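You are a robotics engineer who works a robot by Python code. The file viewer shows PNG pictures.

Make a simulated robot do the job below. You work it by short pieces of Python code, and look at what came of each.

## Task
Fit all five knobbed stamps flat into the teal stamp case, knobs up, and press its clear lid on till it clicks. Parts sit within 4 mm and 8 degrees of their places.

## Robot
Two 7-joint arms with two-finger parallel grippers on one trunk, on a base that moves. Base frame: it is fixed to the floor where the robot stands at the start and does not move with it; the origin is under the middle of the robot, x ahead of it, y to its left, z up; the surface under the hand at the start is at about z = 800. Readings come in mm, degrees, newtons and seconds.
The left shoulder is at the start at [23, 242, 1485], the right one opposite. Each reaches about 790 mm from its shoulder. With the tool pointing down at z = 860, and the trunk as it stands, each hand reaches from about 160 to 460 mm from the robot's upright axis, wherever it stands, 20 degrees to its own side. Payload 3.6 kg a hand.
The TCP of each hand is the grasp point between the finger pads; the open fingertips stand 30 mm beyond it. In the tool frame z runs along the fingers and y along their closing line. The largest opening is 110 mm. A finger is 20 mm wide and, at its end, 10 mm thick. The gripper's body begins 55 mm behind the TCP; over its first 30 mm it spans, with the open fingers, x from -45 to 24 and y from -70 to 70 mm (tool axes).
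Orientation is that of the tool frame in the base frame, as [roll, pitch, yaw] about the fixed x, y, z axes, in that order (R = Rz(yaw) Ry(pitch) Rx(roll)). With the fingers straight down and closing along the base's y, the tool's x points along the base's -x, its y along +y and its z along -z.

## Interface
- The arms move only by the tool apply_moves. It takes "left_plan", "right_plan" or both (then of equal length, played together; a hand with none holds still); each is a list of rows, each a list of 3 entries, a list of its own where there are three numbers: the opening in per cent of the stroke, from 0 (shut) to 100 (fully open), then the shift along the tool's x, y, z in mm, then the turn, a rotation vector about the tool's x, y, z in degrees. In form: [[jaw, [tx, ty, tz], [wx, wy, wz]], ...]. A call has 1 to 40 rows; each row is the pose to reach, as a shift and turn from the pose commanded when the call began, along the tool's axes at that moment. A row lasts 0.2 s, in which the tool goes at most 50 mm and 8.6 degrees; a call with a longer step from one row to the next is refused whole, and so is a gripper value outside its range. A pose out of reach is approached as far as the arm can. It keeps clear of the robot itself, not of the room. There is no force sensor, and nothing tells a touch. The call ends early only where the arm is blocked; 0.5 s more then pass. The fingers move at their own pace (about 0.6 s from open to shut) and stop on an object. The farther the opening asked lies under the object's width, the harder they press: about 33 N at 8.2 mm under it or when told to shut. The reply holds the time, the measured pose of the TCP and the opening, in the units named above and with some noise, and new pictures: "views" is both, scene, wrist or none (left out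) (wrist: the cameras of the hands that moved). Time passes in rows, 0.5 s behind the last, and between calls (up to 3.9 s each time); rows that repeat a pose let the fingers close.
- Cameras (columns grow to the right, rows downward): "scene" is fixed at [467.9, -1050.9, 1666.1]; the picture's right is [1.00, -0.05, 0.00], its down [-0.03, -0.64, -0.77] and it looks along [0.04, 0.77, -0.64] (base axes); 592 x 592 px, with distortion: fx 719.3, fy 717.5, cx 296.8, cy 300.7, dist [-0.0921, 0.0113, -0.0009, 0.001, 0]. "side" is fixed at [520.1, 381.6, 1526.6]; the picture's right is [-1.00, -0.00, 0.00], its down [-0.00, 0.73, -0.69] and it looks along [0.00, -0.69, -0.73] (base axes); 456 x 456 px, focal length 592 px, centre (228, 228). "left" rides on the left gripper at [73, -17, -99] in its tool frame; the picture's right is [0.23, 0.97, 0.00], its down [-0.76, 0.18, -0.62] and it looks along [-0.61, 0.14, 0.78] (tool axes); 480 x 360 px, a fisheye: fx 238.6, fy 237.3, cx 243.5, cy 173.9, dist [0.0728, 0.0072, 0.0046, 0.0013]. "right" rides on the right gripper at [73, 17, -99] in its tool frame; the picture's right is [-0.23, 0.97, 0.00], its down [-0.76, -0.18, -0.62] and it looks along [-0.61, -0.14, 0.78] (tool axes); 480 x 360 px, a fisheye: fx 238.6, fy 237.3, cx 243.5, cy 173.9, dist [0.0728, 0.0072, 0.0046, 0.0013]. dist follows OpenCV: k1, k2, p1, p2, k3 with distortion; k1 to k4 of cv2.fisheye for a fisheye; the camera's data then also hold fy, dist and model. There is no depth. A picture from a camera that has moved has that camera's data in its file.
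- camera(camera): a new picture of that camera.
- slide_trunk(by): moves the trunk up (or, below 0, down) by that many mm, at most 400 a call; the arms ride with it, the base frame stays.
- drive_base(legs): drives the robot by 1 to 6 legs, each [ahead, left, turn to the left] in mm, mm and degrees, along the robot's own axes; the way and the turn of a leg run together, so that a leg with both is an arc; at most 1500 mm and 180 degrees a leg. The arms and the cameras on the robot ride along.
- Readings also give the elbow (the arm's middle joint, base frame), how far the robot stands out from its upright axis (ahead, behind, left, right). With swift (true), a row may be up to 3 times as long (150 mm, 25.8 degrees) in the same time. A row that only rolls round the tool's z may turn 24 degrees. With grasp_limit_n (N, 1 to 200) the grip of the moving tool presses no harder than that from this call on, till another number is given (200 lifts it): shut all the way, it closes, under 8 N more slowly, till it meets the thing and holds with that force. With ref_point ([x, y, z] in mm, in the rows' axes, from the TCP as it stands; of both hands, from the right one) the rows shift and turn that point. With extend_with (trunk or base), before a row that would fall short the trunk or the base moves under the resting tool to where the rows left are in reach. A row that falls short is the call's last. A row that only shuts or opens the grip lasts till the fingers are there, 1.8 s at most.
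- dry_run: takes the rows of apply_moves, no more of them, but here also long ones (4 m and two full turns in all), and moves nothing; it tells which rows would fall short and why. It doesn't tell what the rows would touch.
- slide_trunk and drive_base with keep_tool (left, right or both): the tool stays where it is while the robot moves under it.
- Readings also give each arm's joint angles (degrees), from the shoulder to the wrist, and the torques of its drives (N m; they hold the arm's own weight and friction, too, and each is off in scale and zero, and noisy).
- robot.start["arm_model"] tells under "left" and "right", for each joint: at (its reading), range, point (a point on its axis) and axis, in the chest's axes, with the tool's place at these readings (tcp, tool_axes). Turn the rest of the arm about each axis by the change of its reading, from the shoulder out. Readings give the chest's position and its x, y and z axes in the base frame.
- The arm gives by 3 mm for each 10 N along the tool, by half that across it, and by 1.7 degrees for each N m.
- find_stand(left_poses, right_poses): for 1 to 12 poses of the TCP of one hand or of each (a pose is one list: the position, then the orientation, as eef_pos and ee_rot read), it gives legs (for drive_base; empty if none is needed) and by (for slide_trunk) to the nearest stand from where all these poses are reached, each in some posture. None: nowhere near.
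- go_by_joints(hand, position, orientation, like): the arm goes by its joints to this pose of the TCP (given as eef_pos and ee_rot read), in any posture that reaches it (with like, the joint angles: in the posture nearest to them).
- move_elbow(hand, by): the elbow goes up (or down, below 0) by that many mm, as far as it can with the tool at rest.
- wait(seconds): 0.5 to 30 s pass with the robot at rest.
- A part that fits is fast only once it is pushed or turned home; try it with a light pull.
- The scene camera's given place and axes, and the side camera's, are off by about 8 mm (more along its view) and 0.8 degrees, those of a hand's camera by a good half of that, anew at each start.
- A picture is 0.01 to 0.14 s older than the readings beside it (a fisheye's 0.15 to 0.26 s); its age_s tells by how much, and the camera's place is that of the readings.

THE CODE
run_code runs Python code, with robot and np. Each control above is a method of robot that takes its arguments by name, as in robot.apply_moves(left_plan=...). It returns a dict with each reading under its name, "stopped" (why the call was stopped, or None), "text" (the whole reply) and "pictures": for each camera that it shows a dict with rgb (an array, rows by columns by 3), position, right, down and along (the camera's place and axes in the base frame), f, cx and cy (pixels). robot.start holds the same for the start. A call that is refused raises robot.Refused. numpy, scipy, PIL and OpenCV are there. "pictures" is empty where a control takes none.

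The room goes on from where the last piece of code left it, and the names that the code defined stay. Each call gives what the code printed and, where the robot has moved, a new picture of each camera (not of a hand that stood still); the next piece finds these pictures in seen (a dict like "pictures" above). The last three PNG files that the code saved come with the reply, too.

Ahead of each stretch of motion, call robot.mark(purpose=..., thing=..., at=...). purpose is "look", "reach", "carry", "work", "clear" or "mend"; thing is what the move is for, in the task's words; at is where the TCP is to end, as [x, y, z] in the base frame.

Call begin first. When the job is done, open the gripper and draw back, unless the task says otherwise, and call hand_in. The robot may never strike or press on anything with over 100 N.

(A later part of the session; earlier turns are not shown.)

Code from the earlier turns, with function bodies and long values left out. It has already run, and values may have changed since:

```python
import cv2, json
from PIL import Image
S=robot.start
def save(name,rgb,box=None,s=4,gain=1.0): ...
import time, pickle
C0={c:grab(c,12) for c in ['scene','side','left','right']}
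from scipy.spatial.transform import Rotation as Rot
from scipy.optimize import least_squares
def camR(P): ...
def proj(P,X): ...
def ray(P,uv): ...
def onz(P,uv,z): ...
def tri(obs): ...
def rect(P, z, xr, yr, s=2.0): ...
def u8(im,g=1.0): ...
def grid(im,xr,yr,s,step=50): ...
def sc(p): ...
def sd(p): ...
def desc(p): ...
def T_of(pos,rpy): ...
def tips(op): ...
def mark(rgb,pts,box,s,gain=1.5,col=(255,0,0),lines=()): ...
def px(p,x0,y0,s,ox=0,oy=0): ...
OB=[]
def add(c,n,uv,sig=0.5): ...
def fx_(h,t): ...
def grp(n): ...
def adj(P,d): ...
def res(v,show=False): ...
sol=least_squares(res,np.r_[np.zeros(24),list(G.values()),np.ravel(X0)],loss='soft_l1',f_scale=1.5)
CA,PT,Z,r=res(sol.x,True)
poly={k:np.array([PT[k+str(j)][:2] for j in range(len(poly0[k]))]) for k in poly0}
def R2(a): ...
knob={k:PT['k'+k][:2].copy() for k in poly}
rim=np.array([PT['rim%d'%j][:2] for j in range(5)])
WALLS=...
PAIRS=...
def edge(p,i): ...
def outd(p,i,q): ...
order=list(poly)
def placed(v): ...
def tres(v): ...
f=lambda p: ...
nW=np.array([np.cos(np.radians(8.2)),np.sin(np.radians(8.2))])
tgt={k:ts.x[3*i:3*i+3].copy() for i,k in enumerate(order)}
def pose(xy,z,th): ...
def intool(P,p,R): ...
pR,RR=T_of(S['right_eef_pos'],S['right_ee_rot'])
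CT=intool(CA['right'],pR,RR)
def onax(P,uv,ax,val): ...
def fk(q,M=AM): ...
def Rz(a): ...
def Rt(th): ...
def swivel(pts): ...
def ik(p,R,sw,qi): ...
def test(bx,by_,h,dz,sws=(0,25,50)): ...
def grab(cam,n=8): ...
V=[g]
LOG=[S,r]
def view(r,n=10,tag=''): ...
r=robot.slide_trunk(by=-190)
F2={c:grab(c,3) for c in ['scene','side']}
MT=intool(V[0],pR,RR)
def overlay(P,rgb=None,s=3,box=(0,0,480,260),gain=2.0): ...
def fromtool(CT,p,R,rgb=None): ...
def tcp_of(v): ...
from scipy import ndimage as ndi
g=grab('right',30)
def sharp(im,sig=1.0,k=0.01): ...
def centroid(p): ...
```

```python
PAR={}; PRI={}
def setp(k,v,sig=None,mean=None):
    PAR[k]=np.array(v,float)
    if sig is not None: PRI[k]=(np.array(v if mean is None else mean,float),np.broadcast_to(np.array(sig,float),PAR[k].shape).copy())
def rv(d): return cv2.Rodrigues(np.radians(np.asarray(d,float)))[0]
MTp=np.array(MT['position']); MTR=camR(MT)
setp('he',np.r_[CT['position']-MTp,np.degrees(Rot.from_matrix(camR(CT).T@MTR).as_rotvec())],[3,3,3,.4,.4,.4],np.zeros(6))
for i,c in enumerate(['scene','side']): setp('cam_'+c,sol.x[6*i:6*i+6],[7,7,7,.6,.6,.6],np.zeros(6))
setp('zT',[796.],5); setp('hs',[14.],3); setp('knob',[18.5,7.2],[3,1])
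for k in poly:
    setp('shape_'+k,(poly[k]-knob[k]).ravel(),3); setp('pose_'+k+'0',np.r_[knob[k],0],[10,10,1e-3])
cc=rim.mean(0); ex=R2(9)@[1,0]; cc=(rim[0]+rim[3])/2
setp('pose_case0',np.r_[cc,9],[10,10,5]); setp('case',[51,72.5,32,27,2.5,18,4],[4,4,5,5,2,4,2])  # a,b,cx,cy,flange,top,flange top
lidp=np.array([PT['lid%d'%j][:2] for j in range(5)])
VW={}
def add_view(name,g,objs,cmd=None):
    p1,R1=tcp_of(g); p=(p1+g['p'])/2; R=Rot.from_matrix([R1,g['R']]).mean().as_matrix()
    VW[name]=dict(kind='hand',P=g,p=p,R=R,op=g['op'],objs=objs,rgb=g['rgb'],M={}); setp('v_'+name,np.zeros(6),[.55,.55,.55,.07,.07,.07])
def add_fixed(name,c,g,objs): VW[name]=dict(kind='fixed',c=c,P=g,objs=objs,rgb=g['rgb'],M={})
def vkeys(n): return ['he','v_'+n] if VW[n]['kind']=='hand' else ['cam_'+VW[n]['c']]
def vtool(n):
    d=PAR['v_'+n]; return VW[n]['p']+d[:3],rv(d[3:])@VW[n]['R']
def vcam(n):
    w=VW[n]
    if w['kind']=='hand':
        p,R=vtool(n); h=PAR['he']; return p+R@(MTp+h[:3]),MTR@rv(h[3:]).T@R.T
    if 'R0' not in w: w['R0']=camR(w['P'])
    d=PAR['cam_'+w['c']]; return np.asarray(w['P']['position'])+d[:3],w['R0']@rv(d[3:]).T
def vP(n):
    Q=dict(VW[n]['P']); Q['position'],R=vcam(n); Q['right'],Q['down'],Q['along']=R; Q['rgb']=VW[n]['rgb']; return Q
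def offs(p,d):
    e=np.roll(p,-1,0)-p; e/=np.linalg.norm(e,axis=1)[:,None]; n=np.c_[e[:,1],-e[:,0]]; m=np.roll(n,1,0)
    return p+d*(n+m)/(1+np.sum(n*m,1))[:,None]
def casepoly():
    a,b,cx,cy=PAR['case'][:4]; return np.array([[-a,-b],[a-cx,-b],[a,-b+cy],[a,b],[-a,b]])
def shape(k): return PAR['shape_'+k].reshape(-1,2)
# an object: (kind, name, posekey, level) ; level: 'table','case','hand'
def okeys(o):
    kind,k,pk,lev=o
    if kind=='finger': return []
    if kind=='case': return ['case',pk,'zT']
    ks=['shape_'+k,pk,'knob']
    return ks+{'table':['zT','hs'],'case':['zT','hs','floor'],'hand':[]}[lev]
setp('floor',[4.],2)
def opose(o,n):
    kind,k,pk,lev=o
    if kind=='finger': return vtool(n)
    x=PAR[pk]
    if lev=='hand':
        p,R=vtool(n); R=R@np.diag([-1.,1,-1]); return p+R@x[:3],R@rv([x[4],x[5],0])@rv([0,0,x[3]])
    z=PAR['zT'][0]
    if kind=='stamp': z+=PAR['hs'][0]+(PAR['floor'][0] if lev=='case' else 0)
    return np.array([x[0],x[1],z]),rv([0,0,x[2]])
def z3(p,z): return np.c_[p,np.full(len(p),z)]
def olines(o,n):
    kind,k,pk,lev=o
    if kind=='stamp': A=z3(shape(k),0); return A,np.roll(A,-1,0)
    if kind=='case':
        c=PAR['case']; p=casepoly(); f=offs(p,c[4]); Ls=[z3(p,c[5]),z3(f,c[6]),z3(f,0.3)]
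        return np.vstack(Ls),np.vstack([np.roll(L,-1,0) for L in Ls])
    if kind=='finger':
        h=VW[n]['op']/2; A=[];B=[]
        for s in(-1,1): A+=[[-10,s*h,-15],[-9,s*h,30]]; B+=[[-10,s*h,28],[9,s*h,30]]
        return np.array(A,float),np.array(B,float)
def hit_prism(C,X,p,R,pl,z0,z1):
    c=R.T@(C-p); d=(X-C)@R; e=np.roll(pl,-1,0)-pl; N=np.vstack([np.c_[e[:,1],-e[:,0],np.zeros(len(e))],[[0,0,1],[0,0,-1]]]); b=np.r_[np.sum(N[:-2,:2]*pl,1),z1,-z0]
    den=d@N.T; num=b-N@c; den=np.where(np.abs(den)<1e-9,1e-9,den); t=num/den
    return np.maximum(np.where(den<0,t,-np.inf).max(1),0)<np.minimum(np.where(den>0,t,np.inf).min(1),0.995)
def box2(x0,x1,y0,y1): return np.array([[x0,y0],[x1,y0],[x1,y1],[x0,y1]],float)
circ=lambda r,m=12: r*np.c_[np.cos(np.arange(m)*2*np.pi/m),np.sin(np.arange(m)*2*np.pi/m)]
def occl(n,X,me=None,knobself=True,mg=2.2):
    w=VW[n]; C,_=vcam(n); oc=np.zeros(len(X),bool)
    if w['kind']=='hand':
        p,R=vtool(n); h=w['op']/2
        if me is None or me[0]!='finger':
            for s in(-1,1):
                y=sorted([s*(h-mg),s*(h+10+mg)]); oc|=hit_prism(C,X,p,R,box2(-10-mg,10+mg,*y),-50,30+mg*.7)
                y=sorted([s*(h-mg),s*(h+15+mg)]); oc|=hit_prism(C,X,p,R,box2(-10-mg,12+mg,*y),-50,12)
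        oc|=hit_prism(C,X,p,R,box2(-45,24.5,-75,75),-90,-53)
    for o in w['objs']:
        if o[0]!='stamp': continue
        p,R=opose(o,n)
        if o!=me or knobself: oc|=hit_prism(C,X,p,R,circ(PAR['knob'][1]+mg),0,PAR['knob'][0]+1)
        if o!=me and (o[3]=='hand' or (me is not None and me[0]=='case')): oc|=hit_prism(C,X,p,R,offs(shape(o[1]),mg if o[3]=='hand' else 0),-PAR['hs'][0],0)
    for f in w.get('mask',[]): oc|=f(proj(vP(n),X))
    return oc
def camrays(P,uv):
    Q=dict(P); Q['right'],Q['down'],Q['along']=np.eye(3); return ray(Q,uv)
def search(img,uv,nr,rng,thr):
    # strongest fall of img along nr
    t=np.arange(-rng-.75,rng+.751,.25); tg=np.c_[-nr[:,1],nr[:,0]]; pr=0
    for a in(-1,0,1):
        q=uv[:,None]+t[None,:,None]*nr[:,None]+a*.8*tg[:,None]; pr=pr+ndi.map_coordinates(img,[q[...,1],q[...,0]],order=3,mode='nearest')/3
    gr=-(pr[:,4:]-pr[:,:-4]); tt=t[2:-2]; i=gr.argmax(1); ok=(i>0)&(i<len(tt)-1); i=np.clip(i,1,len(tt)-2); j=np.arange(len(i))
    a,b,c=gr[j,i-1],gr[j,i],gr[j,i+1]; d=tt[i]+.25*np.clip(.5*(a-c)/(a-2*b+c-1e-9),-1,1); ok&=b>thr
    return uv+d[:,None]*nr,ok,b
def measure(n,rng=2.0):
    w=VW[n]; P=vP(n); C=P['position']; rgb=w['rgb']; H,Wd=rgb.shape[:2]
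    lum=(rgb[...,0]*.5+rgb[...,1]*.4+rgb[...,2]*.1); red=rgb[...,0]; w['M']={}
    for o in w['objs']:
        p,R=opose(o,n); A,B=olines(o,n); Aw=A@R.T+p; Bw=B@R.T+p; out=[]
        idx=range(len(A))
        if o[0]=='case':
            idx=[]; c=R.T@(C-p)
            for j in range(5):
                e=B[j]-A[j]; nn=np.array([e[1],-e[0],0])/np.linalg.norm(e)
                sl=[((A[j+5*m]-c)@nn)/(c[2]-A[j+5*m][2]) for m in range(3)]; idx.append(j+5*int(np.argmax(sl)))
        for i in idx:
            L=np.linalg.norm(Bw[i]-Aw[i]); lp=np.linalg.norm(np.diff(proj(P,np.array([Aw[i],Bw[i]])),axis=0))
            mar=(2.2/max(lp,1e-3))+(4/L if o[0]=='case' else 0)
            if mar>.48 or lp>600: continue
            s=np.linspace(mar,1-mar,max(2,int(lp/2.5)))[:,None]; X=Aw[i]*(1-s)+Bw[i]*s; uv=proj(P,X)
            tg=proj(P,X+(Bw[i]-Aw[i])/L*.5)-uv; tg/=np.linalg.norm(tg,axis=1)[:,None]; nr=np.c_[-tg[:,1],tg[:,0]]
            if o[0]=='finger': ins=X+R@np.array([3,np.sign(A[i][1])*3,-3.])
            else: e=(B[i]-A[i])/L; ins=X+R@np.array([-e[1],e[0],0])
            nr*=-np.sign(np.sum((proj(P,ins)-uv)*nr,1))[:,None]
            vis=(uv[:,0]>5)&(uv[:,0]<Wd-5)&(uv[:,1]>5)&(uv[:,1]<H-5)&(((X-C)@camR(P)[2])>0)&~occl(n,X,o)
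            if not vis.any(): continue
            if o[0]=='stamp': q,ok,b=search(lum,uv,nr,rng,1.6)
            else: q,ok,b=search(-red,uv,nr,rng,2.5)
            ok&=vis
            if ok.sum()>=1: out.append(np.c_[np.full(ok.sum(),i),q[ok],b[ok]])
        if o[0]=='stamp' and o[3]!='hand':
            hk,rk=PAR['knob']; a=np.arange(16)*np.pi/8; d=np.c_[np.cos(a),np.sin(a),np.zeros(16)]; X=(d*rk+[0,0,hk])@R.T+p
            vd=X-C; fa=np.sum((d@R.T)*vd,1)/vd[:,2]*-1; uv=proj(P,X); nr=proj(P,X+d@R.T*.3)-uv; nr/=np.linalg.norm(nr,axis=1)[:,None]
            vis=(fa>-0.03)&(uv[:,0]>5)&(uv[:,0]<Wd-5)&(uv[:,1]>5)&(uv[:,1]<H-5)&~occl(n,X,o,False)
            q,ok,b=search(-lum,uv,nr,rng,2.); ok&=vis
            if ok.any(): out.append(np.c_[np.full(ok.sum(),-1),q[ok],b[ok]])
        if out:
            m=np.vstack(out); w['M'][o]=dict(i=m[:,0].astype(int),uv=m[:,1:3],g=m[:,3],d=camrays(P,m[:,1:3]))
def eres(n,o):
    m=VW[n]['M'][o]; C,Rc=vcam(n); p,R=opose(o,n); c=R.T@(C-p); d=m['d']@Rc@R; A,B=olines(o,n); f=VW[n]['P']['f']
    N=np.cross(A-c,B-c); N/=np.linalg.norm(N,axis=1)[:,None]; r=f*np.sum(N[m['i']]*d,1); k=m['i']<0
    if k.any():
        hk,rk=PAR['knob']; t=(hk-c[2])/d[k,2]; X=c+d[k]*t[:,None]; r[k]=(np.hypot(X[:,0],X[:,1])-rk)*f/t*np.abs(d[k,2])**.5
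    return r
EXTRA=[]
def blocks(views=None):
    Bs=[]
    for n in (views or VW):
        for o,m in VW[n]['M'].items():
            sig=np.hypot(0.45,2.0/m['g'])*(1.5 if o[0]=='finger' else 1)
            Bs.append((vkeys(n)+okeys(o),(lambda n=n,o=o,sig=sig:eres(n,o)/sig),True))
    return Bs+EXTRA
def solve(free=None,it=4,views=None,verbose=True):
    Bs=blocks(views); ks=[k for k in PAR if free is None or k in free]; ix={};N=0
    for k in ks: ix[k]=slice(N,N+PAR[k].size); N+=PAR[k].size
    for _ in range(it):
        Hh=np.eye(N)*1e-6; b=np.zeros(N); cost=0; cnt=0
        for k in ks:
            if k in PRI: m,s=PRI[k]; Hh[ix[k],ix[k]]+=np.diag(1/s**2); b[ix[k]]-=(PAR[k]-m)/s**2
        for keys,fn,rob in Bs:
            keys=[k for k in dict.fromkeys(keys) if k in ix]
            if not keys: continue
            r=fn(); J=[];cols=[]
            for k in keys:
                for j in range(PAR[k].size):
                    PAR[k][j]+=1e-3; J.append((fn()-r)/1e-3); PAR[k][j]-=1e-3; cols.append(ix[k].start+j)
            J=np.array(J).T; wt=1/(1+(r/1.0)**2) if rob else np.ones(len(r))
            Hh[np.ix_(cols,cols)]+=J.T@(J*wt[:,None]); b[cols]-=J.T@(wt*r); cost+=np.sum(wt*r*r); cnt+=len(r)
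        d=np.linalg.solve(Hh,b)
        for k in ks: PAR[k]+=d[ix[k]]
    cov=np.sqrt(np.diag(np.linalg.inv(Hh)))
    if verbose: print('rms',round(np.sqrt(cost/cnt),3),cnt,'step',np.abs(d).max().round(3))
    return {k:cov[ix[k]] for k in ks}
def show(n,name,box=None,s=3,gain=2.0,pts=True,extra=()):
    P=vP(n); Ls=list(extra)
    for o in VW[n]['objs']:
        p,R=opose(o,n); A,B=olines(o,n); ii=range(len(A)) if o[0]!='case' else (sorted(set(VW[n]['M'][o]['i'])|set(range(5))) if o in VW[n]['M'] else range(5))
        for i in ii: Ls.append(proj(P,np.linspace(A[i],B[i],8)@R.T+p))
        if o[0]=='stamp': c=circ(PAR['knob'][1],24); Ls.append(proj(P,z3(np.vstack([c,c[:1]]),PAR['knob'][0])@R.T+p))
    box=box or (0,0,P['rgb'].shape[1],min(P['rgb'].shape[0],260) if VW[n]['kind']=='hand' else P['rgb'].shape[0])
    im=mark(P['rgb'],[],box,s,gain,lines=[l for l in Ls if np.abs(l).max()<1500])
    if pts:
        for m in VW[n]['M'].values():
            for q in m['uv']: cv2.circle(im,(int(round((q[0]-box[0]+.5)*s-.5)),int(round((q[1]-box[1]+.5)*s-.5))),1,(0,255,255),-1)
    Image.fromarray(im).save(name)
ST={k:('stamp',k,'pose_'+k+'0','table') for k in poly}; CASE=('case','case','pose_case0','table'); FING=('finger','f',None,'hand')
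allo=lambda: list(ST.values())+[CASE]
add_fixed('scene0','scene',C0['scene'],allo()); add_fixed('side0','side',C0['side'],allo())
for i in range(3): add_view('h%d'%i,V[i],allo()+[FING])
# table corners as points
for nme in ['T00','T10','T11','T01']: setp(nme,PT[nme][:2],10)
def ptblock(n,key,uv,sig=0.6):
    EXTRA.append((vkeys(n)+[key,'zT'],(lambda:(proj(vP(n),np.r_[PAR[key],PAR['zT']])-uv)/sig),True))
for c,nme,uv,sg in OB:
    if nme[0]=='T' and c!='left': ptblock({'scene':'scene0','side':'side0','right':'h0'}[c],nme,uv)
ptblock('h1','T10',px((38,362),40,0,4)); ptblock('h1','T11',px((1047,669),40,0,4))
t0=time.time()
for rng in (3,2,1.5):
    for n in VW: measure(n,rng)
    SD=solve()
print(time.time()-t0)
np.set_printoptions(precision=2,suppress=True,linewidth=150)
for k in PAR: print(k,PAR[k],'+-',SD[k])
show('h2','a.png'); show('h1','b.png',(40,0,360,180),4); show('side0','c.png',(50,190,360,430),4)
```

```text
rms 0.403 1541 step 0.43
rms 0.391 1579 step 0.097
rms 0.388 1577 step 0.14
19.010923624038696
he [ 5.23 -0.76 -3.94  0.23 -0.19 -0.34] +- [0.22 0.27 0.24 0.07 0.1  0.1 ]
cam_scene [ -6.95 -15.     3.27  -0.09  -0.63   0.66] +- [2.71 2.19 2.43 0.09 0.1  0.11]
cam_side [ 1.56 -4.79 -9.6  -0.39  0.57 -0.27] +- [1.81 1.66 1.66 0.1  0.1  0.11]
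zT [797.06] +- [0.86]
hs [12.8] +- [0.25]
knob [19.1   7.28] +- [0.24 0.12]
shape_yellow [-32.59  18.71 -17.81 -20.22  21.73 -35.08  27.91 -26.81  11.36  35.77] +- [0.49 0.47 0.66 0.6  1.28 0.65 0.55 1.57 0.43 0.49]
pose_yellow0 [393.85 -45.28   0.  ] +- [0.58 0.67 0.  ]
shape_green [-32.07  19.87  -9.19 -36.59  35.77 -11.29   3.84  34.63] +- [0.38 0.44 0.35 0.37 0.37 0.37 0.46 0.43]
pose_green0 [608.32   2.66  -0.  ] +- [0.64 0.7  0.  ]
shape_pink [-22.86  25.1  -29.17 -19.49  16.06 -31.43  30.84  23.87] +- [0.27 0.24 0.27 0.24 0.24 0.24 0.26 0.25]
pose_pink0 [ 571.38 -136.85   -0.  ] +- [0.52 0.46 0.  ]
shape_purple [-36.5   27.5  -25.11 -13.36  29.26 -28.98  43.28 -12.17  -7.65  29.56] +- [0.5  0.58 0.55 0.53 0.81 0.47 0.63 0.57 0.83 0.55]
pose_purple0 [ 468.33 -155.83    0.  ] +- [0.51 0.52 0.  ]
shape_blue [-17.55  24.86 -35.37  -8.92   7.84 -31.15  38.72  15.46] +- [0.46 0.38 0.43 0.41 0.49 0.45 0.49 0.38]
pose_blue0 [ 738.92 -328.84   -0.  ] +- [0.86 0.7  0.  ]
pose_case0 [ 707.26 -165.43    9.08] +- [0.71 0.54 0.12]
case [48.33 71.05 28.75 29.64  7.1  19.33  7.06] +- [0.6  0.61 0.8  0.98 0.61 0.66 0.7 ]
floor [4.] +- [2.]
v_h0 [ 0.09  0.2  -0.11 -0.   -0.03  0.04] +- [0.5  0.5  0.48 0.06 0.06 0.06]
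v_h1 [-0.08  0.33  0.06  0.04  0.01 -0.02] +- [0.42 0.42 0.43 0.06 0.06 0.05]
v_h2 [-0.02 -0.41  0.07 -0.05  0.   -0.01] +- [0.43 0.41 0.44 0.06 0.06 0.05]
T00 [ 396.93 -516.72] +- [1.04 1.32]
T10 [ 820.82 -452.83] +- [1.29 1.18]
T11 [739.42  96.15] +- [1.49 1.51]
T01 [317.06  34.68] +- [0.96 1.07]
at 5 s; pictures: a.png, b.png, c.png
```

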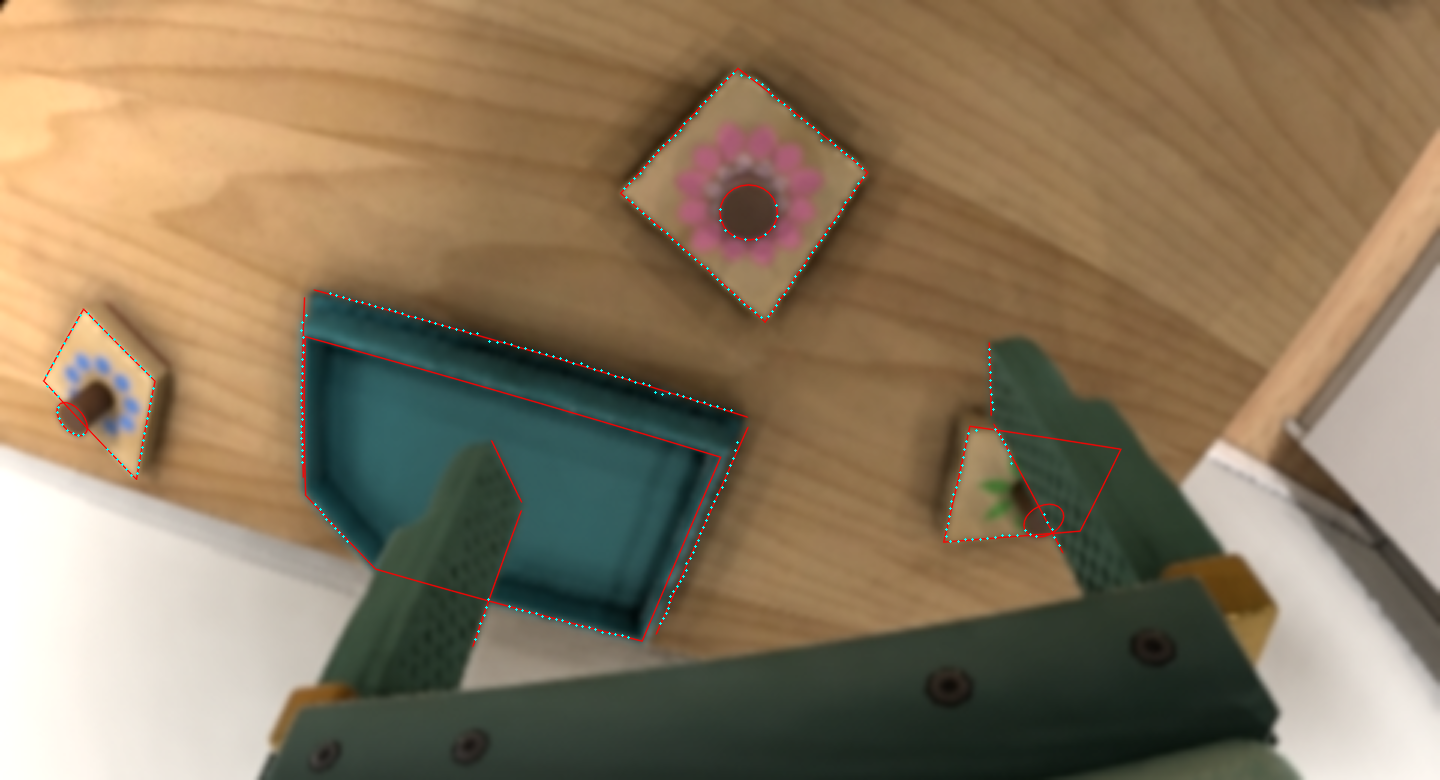

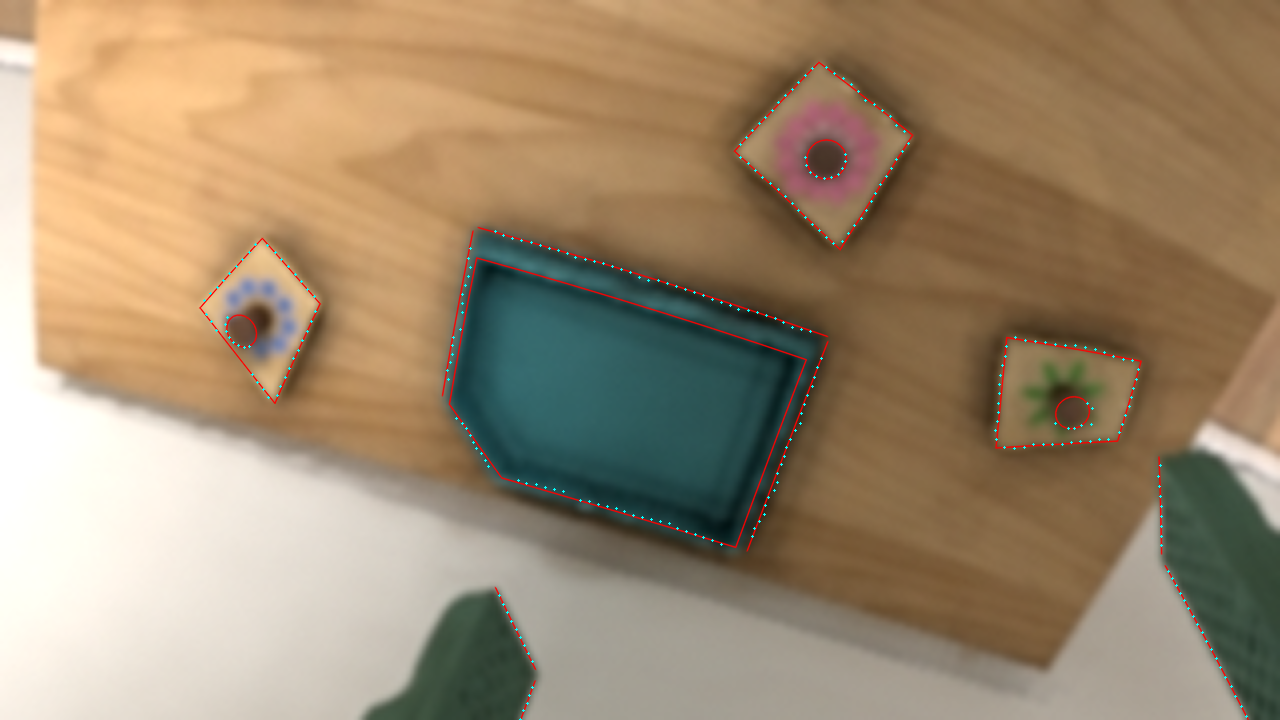

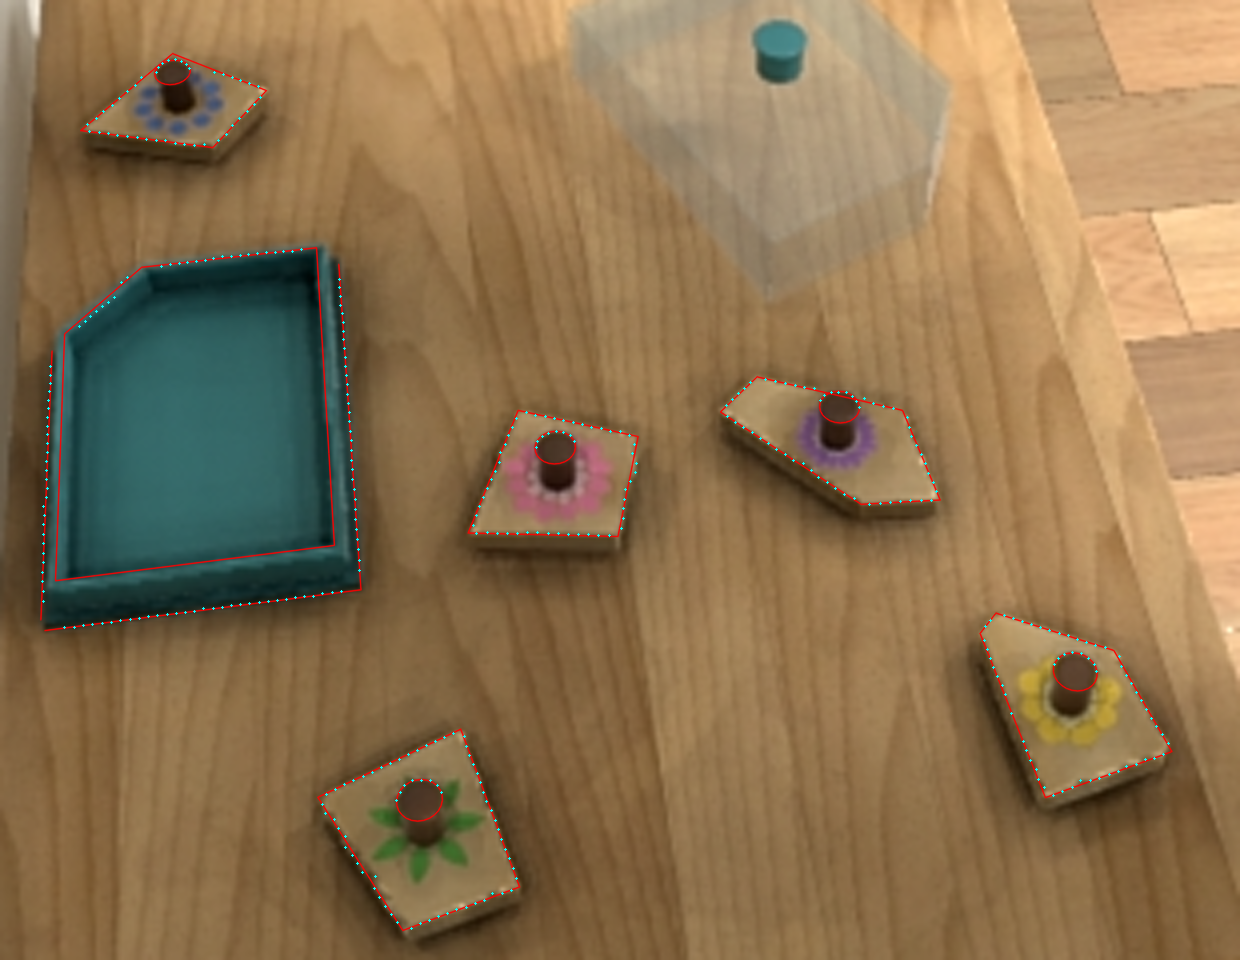

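```python
import inspect
_search=search
def measure(n,rng=2.0):
    w=VW[n]; P=vP(n); C=P['position']; rgb=w['rgb']; H,Wd=rgb.shape[:2]
    lum=(rgb[...,0]*.5+rgb[...,1]*.4+rgb[...,2]*.1); red=rgb[...,0]; chroma=rgb[...,0]-.5*(rgb[...,1]+rgb[...,2]); w['M']={}
    for o in w['objs']:
        if o in w.get('skip',()): continue
        p,R=opose(o,n); A,B=olines(o,n); Aw=A@R.T+p; Bw=B@R.T+p; out=[]
        idx=range(len(A))
        if o[0]=='case':
            idx=[]; c=R.T@(C-p)
            for j in range(5):
                e=B[j]-A[j]; nn=np.array([e[1],-e[0],0])/np.linalg.norm(e)
                sl=[((A[j+5*m]-c)@nn)/(c[2]-A[j+5*m][2]) for m in range(len(A)//5)]; idx.append(j+5*int(np.argmax(sl)))
        for i in idx:
            if (o[1],i) in w.get('skip',()): continue
            L=np.linalg.norm(Bw[i]-Aw[i]); lp=np.linalg.norm(np.diff(proj(P,np.array([Aw[i],Bw[i]])),axis=0))
            mar=(2.2/max(lp,1e-3))+(4/L if o[0]=='case' else 0)
            if mar>.48 or lp>600: continue
            s=np.linspace(mar,1-mar,max(2,int(lp/2.5)))[:,None]; X=Aw[i]*(1-s)+Bw[i]*s; uv=proj(P,X)
            tg=proj(P,X+(Bw[i]-Aw[i])/L*.5)-uv; tg/=np.linalg.norm(tg,axis=1)[:,None]; nr=np.c_[-tg[:,1],tg[:,0]]
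            if o[0]=='finger': ins=X+R@np.array([3,np.sign(A[i][1])*3,-3.])
            else: e=(B[i]-A[i])/L; ins=X+R@np.array([-e[1],e[0],0])
            nr*=-np.sign(np.sum((proj(P,ins)-uv)*nr,1))[:,None]
            vis=(uv[:,0]>5)&(uv[:,0]<Wd-5)&(uv[:,1]>5)&(uv[:,1]<H-5)&(((X-C)@camR(P)[2])>0)&~occl(n,X,o)
            if not vis.any(): continue
            if o[0]=='stamp': q,ok,b=search(lum,uv,nr,rng,1.6)
            elif o[0]=='case': q,ok,b=search(-chroma,uv,nr,rng,2.0)
            else: q,ok,b=search(-red,uv,nr,rng,2.5)
            ok&=vis
            if ok.sum()>=1: out.append(np.c_[np.full(ok.sum(),i),q[ok],b[ok]])
        if o[0]=='stamp' and o[3]!='hand':
            hk,rk=PAR['knob']; a=np.arange(16)*np.pi/8; d=np.c_[np.cos(a),np.sin(a),np.zeros(16)]; X=(d*rk+[0,0,hk])@R.T+p
            vd=X-C; fa=np.sum((d@R.T)*vd,1)/vd[:,2]*-1; uv=proj(P,X); nr=proj(P,X+d@R.T*.3)-uv; nr/=np.linalg.norm(nr,axis=1)[:,None]
            vis=(fa>-0.03)&(uv[:,0]>5)&(uv[:,0]<Wd-5)&(uv[:,1]>5)&(uv[:,1]<H-5)&~occl(n,X,o,False)
            q,ok,b=search(-lum,uv,nr,rng,2.); ok&=vis
            if ok.any(): out.append(np.c_[np.full(ok.sum(),-1),q[ok],b[ok]])
        if out:
            m=np.vstack(out); w['M'][o]=dict(i=m[:,0].astype(int),uv=m[:,1:3],g=m[:,3],d=camrays(P,m[:,1:3]))
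for rng in (3,2,1.5):
    for n in VW: measure(n,rng)
    SD=solve()
for k in ['he','zT','hs','knob','pose_case0','case']: print(k,PAR[k],'+-',SD[k])
def case_report(views=None,o=CASE):
    for n in (views or VW):
        if o in VW[n]['M']:
            r=eres(n,o); ii=VW[n]['M'][o]['i']; print(n,{int(i):round(float(np.median(r[ii==i])),2) for i in sorted(set(ii))})
case_report()
def section(views,name,o=CASE,sides=range(5),sh=True):
    # per view and side: picture smeared along its rays in the wall's cross-section
    rows=[]
    for n in views:
        P=vP(n); rgb=sharp(P['rgb'],1.0 if VW[n]['kind']=='hand' else .6,0.01) if sh else P['rgb']; p,R=opose(o,n); cp=casepoly(); row=[]
        for j in sides:
            a,b=cp[j],cp[(j+1)%5]; e=(b-a)/np.linalg.norm(b-a); nn=np.array([e[1],-e[0]])
            D,Zz=np.meshgrid(np.arange(-14,10,.1),np.arange(22,-2,-.1)); acc=0; cnt=0
            for s in np.linspace(.25,.75,14):
                q=a+(b-a)*s; 
                if occl(n,(np.array([[q[0],q[1],18],[q[0]-8*nn[0],q[1]-8*nn[1],4]])@R.T+p),o).any(): continue
                X=np.stack([q[0]+D*nn[0],q[1]+D*nn[1],Zz],-1)@R.T+p; uv=proj(P,X).astype(np.float32)
                acc=acc+cv2.remap(np.asarray(rgb,np.float32),uv[...,0],uv[...,1],cv2.INTER_CUBIC); cnt+=1
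            im=u8(acc/cnt,2.6) if cnt else np.zeros((240,240,3),np.uint8); im=np.ascontiguousarray(im)
            for d in range(-12,10,4):
                for z in range(0,22,4): cv2.circle(im,(int((d+14)*10),int((22-z)*10)),1,(255,0,0) if (d and z) else (255,255,0),-1)
            cv2.putText(im,'%s s%d'%(n,j),(3,12),0,.45,(255,255,255)); row.append(im)
        rows.append(np.hstack(row))
    Image.fromarray(np.vstack(rows)).save(name)
section(['scene0','side0','h1','h2'],'a.png')
```

```text
rms 0.369 1593 step 0.194
rms 0.337 1589 step 0.062
rms 0.332 1580 step 0.012
he [ 5.28 -0.62 -3.87  0.27 -0.22 -0.32] +- [0.22 0.26 0.24 0.07 0.09 0.1 ]
zT [796.56] +- [0.87]
hs [12.99] +- [0.27]
knob [19.13  7.29] +- [0.23 0.12]
pose_case0 [ 707.97 -165.88    9.11] +- [0.7  0.54 0.12]
case [51.68 73.51 32.27 29.67  3.83 18.32  5.2 ] +- [0.33 0.34 0.62 0.66 0.36 0.45 1.16]
scene0 {2: 0.01, 3: 0.09, 10: -0.07, 11: 0.14, 14: 0.04}
side0 {0: 0.02, 1: -0.04, 7: -0.1, 13: 0.02, 14: 0.05}
h0 {10: 0.05, 14: -0.08}
h1 {1: -0.08, 2: 0.23, 5: 0.2, 8: -0.08, 14: -0.1}
h2 {0: -0.08, 1: -0.01, 2: -0.06, 8: 0.02, 14: 0.03}
at 5 s; pictures: a.png
```

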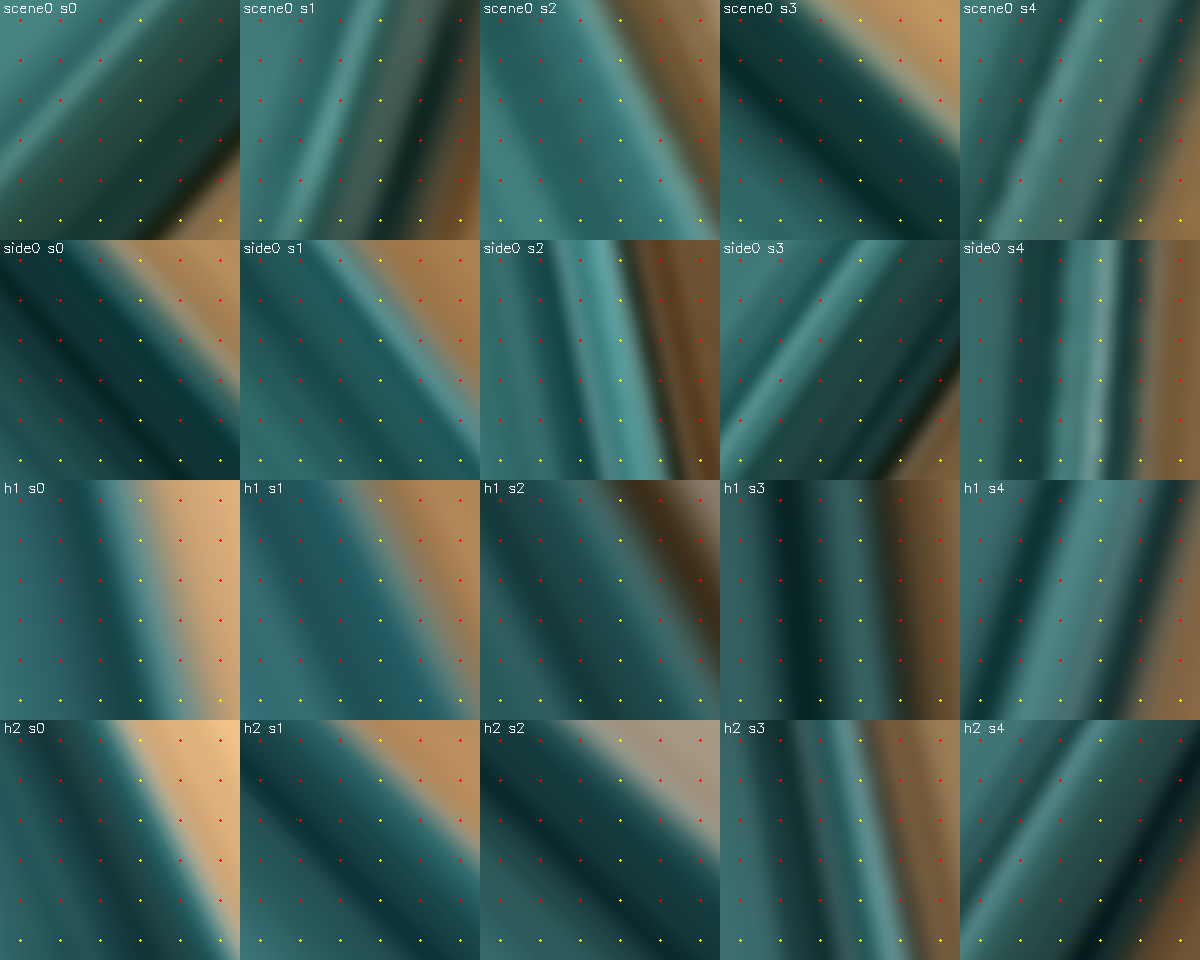

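```python
def tile(verbose=True,fixgap=None):
    cp=casepoly(); sh={k:shape(k) for k in order}
    def pl(v): return {k:sh[k]@R2(v[3*i+2]).T+v[3*i:3*i+2] for i,k in enumerate(order)}
    def f(v):
        Q=pl(v); r=[]
        for k,i,w in WALLS:
            e=np.array(edge(Q[k],i)); wt=min(1,np.linalg.norm(e[1]-e[0])/30); r+=list((outd(cp,w,e)+v[15])*wt)
        for a,i,b,j in PAIRS: r+=list((outd(Q[a],i,np.array(edge(Q[b],j)))-v[16])*.7)+list((outd(Q[b],j,np.array(edge(Q[a],i)))-v[16])*.7)
        if fixgap is not None: r.append((v[16]-fixgap)*30)
        return np.array(r)
    c=np.array([707,-165.5]); v0=np.r_[np.ravel([np.r_[R2(-9)@(tgt[k][:2]+[2,0]-c),tgt[k][2]-9] for k in order]),4,1]
    s=least_squares(f,v0); cov=np.linalg.inv(s.jac.T@s.jac)*np.sum(s.fun**2)/(len(s.fun)-17)
    if verbose:
        print('wall inset %.2f+-%.2f gap %.2f+-%.2f rms %.2f'%(s.x[15],cov[15,15]**.5,s.x[16],cov[16,16]**.5,np.sqrt(np.mean(s.fun**2)))); print(s.fun)
        for i,k in enumerate(order): print(k,s.x[3*i:3*i+3])
    return {k:s.x[3*i:3*i+3].copy() for i,k in enumerate(order)}
NOM=tile()
for k in order: print(k,desc(shape(k)),centroid(shape(k)))
print(desc(casepoly()))
def place_world(k,ck='pose_case0',nom=None):
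    c=PAR[ck]; t=(nom or NOM)[k]; return np.r_[c[:2]+R2(c[2])@t[:2],c[2]+t[2]]
for k in order: print(k,PAR['pose_'+k+'0'],place_world(k),place_world(k)[:2]@nW)
CMD=dict(p=np.array([601.6,-122.5,910.4]),th=42.0)
def rows_for(wps,c=None):
    c=c or CMD; R0=Rt(c['th']); rows=[]
    for jaw,p,th in wps: rows.append([float(jaw),[float(x) for x in R0.T@(np.asarray(p,float)-c['p'])],[0.,0.,float(-(th-c['th']))]])
    return rows
def kp(k,z): return np.r_[PAR['pose_'+k+'0'][:2],z]
def cp_(k,z): return np.r_[place_world(k)[:2],z]
D={k:place_world(k)[2] for k in order}; D['blue']=(D['blue']+180)%360-180; print(D)
def seq(plan):
    w=[]
    for k,th in plan: w+=[(30,kp(k,880),th),(30,kp(k,846),th),(30,kp(k,880),th),(30,cp_(k,880),th+D[k]),(30,cp_(k,851),th+D[k]),(30,cp_(k,880),th+D[k])]
    return w
print(robot.dry_run(right_plan=rows_for(seq([('pink',-8),('purple',135),('green',25),('yellow',22),('blue',135)])))['text'])
```

```text
wall inset 3.74+-0.22 gap 0.71+-0.35 rms 0.18
[ 0.07 -0.11  0.11 -0.3  -0.21 -0.08 -0.07  0.19 -0.06 -0.2   0.14  0.33 -0.23  0.21 -0.02 -0.1   0.15  0.3  -0.1  -0.03  0.19 -0.07 -0.07  0.2
  0.02  0.07  0.07  0.02  0.03 -0.35 -0.35  0.01  0.23 -0.23 -0.23  0.25 -0.04  0.12  0.11 -0.03  0.27 -0.25 -0.25  0.28]
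yellow [ 27.6   -9.94 -14.68]
green [-25.94  38.94 -22.11]
pink [ 21.85  46.05 104.58]
purple [  -6.54  -51.7  -140.51]
blue [ -24.14  -13.29 -146.21]
yellow ('L', [41.7, 42.3, 10.3, 64.8, 47.2], 'ang', [90.1, 131.5, 106.3, 128.3, 83.8], 'dir', [-69.1, -20.6, 53.1, 104.8, -159.0], 'A', 2573) [-0.25  0.19]
green ('L', [61.0, 51.7, 56.0, 38.9], 'ang', [90.3, 82.7, 84.5, 102.5], 'dir', [-68.0, 29.3, 124.7, -157.8], 'A', 2628) [-0.05  0.45]
pink ('L', [45.1, 46.9, 57.3, 53.8], 'ang', [96.7, 96.7, 90.2, 76.4], 'dir', [-98.1, -14.8, 75.0, 178.6], 'A', 2548) [-0.22 -0.11]
purple ('L', [42.5, 56.7, 21.9, 66.1, 29.0], 'ang', [78.2, 121.8, 113.9, 89.4, 136.7], 'dir', [-74.3, -16.1, 50.0, 140.7, -176.1], 'A', 2629) [0.08 0.2 ]
blue ('L', [38.2, 48.6, 56.0, 57.3], 'ang', [108.2, 89.5, 96.5, 65.8], 'dir', [-117.9, -27.4, 56.1, 170.4], 'A', 2391) [ 0.06 -0.05]
('L', [71.1, 43.8, 117.4, 103.4, 147.0], 'ang', [90.0, 137.4, 132.6, 90.0, 90.0], 'dir', [0.0, 42.6, 90.0, 180.0, -90.0], 'A', 14717)
yellow [393.85 -45.01   0.  ] [ 736.79 -171.32   -5.57] 704.823131672215
green [608.78   2.41  -0.  ] [ 676.18 -131.53  -12.99] 650.5103817184227
pink [ 571.67 -137.01   -0.  ] [ 722.25 -116.94  113.69] 698.1831702520308
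purple [ 468.59 -155.72    0.  ] [ 709.7  -217.97 -131.39] 671.3515542567916
blue [ 739.59 -329.53   -0.  ] [ 686.24 -182.83 -137.09] 653.1472611923389
{'yellow': np.float64(-5.565498711827443), 'green': np.float64(-12.993593792940938), 'pink': np.float64(113.69097547430606), 'purple': np.float64(-131.39132834775222), 'blue': np.float64(-137.09366411170498)}
every row is in reach
at 5 s; pictures: scene, side
```

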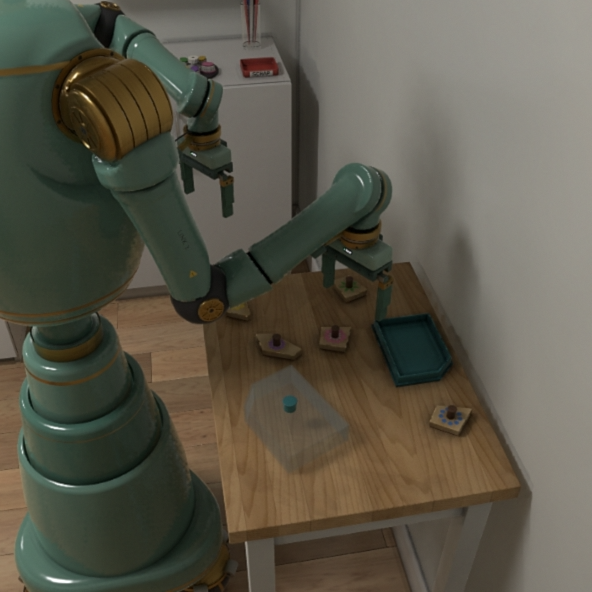

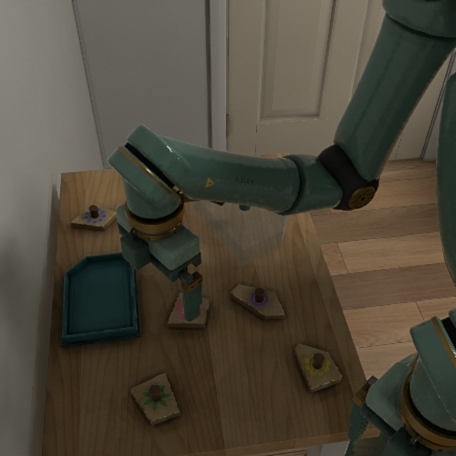

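```python
def fixedP(c,rgb):
    Q=vP(c+'0'); Q['rgb']=rgb; return Q
ims=[]
for c,F,vn,box in [('scene',C0,'h0',(90,100,250,350)),('scene',F2,'h2',(290,130,450,380)),('side',F2,'h2',(80,90,240,340))]:
    P=fixedP(c,F[c]['rgb']); p,R=vtool(vn); L=[]
    for z,rr in [(-100,50),(-135,50),(-170,50),(-200,50)]:
        q=circ(rr,40); L.append(proj(P,z3(np.vstack([q,q[:1]]),z)@R.T+p))
    q=box2(-20,20,-56,56); L.append(proj(P,z3(np.vstack([q,q[:1]]),-70)@R.T+p))
    q=box2(-45,-20,-20,20); L.append(proj(P,z3(np.vstack([q,q[:1]]),-70)@R.T+p))
    ims.append(mark(P['rgb'],proj(P,np.array([[78,16,-103],[100,20,-103]])@R.T+p),box,3,1.8,lines=L))
Image.fromarray(np.hstack(ims)).save('a.png')
for c,p in [('scene0',px((178,222),370,500,8)),('scene0',px((335,730),370,500,8)),('h1',px((1022,317),0,0,3)),('h1',px((1225,412),0,0,3)),('h1',px((40,22),0,0,3)),('h1',px((140,35),0,0,3)),('h2',px((1222,440),0,0,3)),('h0',px((1510,220),80,0,4))]:
    X=onz(vP(c),p,0)[0]; print(c,X.round(),(X[:2]@nW).round())
print(PAR['T10']@nW,PAR['T11']@nW)
```

```text
scene0 [766. -17.   0.] 755.0
scene0 [ 791. -200.    0.] 754.0
h1 [688. 537.   0.] 757.0
h1 [ 585. 1089.    0.] 735.0
h1 [  972. -1342.     0.] 771.0
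h1 [  931. -1108.     0.] 763.0
h2 [622. 935.   0.] 749.0
h0 [643. 822.   0.] 754.0
748.508037771241 745.9906110868561
at 5 s; pictures: a.png
```

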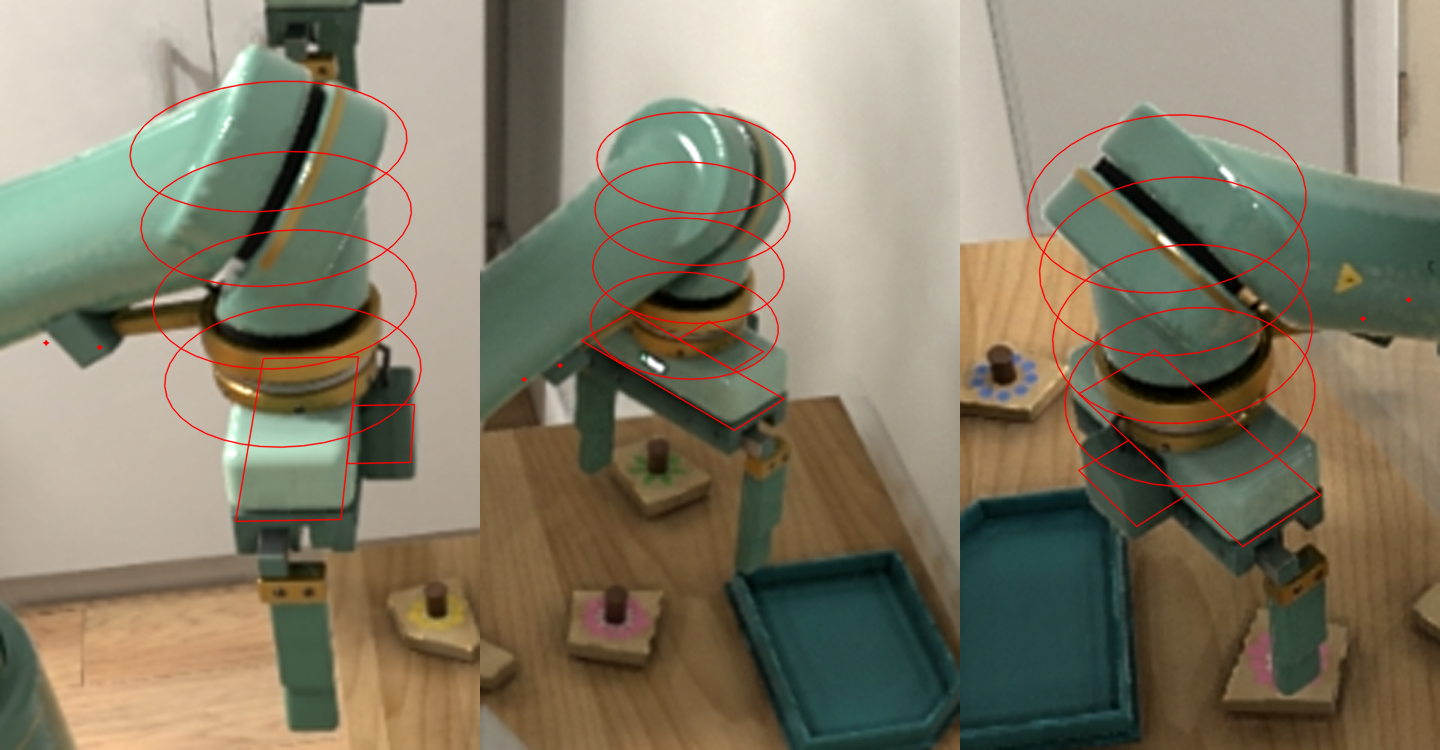

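```python
PAR['floor'][:]=5.5; PRI['floor']=(np.array([5.5]),np.array([1.5]))
CMD['jaw']=100.
def path(wps,vmax=42,wmax=8.2,round_=18,slow_end=10,slow_start=None):
    # wps: list of (p,th,jaw); corners are rounded, speed eases in and out
    K=vmax/wmax; Pn=np.array([np.r_[CMD['p'],CMD['th']*K,CMD['jaw']]]+[np.r_[p,th*K,j] for p,th,j in wps],float)
    ln=lambda d: np.maximum(np.linalg.norm(d[...,:3],axis=-1),np.abs(d[...,3]))
    pts=[Pn[0]]
    for i in range(1,len(Pn)-1):
        a,b=Pn[i-1]-Pn[i],Pn[i+1]-Pn[i]; A=Pn[i]+a*min(.45,round_/ln(a)); B=Pn[i]+b*min(.45,round_/ln(b))
        pts+=[(1-t)**2*A+2*t*(1-t)*Pn[i]+t*t*B for t in np.linspace(0,1,9)]
    pts=np.array(pts+[Pn[-1]]); s=np.r_[0,np.cumsum(ln(np.diff(pts,axis=0))+1e-9)]; L=s[-1]
    ss=np.linspace(0,L,400); v0=slow_start or 20
    v=np.minimum(vmax,np.minimum(np.sqrt(v0**2*.5+2*14*ss),np.sqrt(slow_end**2*.3+2*7*(L-ss))))
    t=np.r_[0,np.cumsum(np.diff(ss)/(.5*(v[1:]+v[:-1])))]; n=max(1,int(np.ceil(t[-1])))
    sk=np.interp(np.arange(1,n+1)*t[-1]/n,t,ss); out=np.array([np.interp(sk,s,pts[:,j]) for j in range(5)]).T
    return [(float(np.clip(o[4],0,100)),o[:3],o[3]/K) for o in out]
def go(rows,**kw):
    r=robot.apply_moves(right_plan=rows_for(rows),views='none',**kw); LOG.append(r)
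    CMD['jaw'],CMD['p'],CMD['th']=rows[-1][0],np.array(rows[-1][1],float),rows[-1][2]
    th=(r['right_ee_rot'][2]-180-CMD['th']+180)%360-180
    print('rows',len(rows),'t',r['t'],'stopped',r['stopped'],'pos',r['right_eef_pos'],'-cmd',np.array(r['right_eef_pos'])-CMD['p'],'rot',r['right_ee_rot'],'dyaw %.2f'%th,'open',r['right_opening'],'q',r['right_joint angles'],'tau',r['right_joint torques'],'chest',r['chest position'])
    if r['stopped']: print(r['text'])
    return r
zg=PAR['zT'][0]+PAR['hs'][0]+34
rows=path([(kp('pink',878),-10,28),(kp('pink',zg),-10,28)])
for x in rows: print(x)
print(robot.dry_run(right_plan=rows_for(rows))['text'])
robot.mark(purpose='reach',thing='pink stamp',at=kp('pink',zg).tolist())
r=go(rows)
g=view(r,14,'pink grasp open'); add_view('pk1',g,allo()+[FING])
for rng in (3,1.5):
    measure('pk1',rng); SD=solve(it=3)
for k in ['he','zT','hs','knob','pose_pink0','v_pk1']: print(k,PAR[k],'+-',SD[k])
p,R=vtool('pk1'); print('tcp',p,'knob in tool',R.T@(opose(ST['pink'],'pk1')[0]-p))
show('pk1','a.png')
```

```text
(94.35695994506652, array([ 599.25, -123.64,  907.86]), np.float64(37.92447107143693))
(85.00187985557587, array([ 595.37, -125.52,  903.65]), np.float64(31.168024340138125))
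(73.75701218388568, array([ 590.69, -127.79,  898.59]), np.float64(23.046731021695216))
(62.51181092977246, array([ 586.02, -130.05,  893.53]), np.float64(14.925196782613446))
(51.33335432534184, array([ 581.37, -132.31,  888.5 ]), np.float64(6.8518670127468875))
(41.513731336259404, array([ 577.29, -134.29,  884.08]), np.float64(-0.2400829238126451))
(33.55034159180026, array([ 573.98, -135.89,  880.5 ]), np.float64(-5.991419961477586))
(28.213980983010945, array([ 571.76, -136.97,  868.13]), np.float64(-9.84545817893654))
(28.0, array([ 571.67, -137.01,  852.41]), np.float64(-10.0))
(28.0, array([ 571.67, -137.01,  843.55]), np.float64(-10.0))
every row is in reach
rows 10 t 8.3 stopped None pos [572.1, -136.5, 844.4] -cmd [0.43 0.51 0.85] rot [-179.9, 0.2, 169.8] dyaw -0.20 open 31.1 q [5.8, -6.1, 25.8, 106.9, 123.6, 134.2, 154.8] tau [5.35, -0.52, -0.78, 4.73, 0.53, 0.03, -0.09] chest [106.7, -82.6, 1294.9]
rms 0.363 1853 step 0.345
rms 0.355 1866 step 0.061
he [ 5.22  0.01 -3.76  0.39 -0.24 -0.16] +- [0.19 0.23 0.23 0.06 0.08 0.09]
zT [796.88] +- [0.65]
hs [13.] +- [0.25]
knob [19.17  7.24] +- [0.2 0.1]
pose_pink0 [ 572.1  -137.47   -0.  ] +- [0.42 0.35 0.  ]
v_pk1 [-0.87  0.46 -0.02 -0.02  0.02  0.15] +- [0.34 0.35 0.39 0.06 0.06 0.05]
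tcp [ 571.78 -136.03  844.14] knob in tool [-0.5  -1.3  34.27]
at 8 s; pictures: scene, right, side, a.png
```

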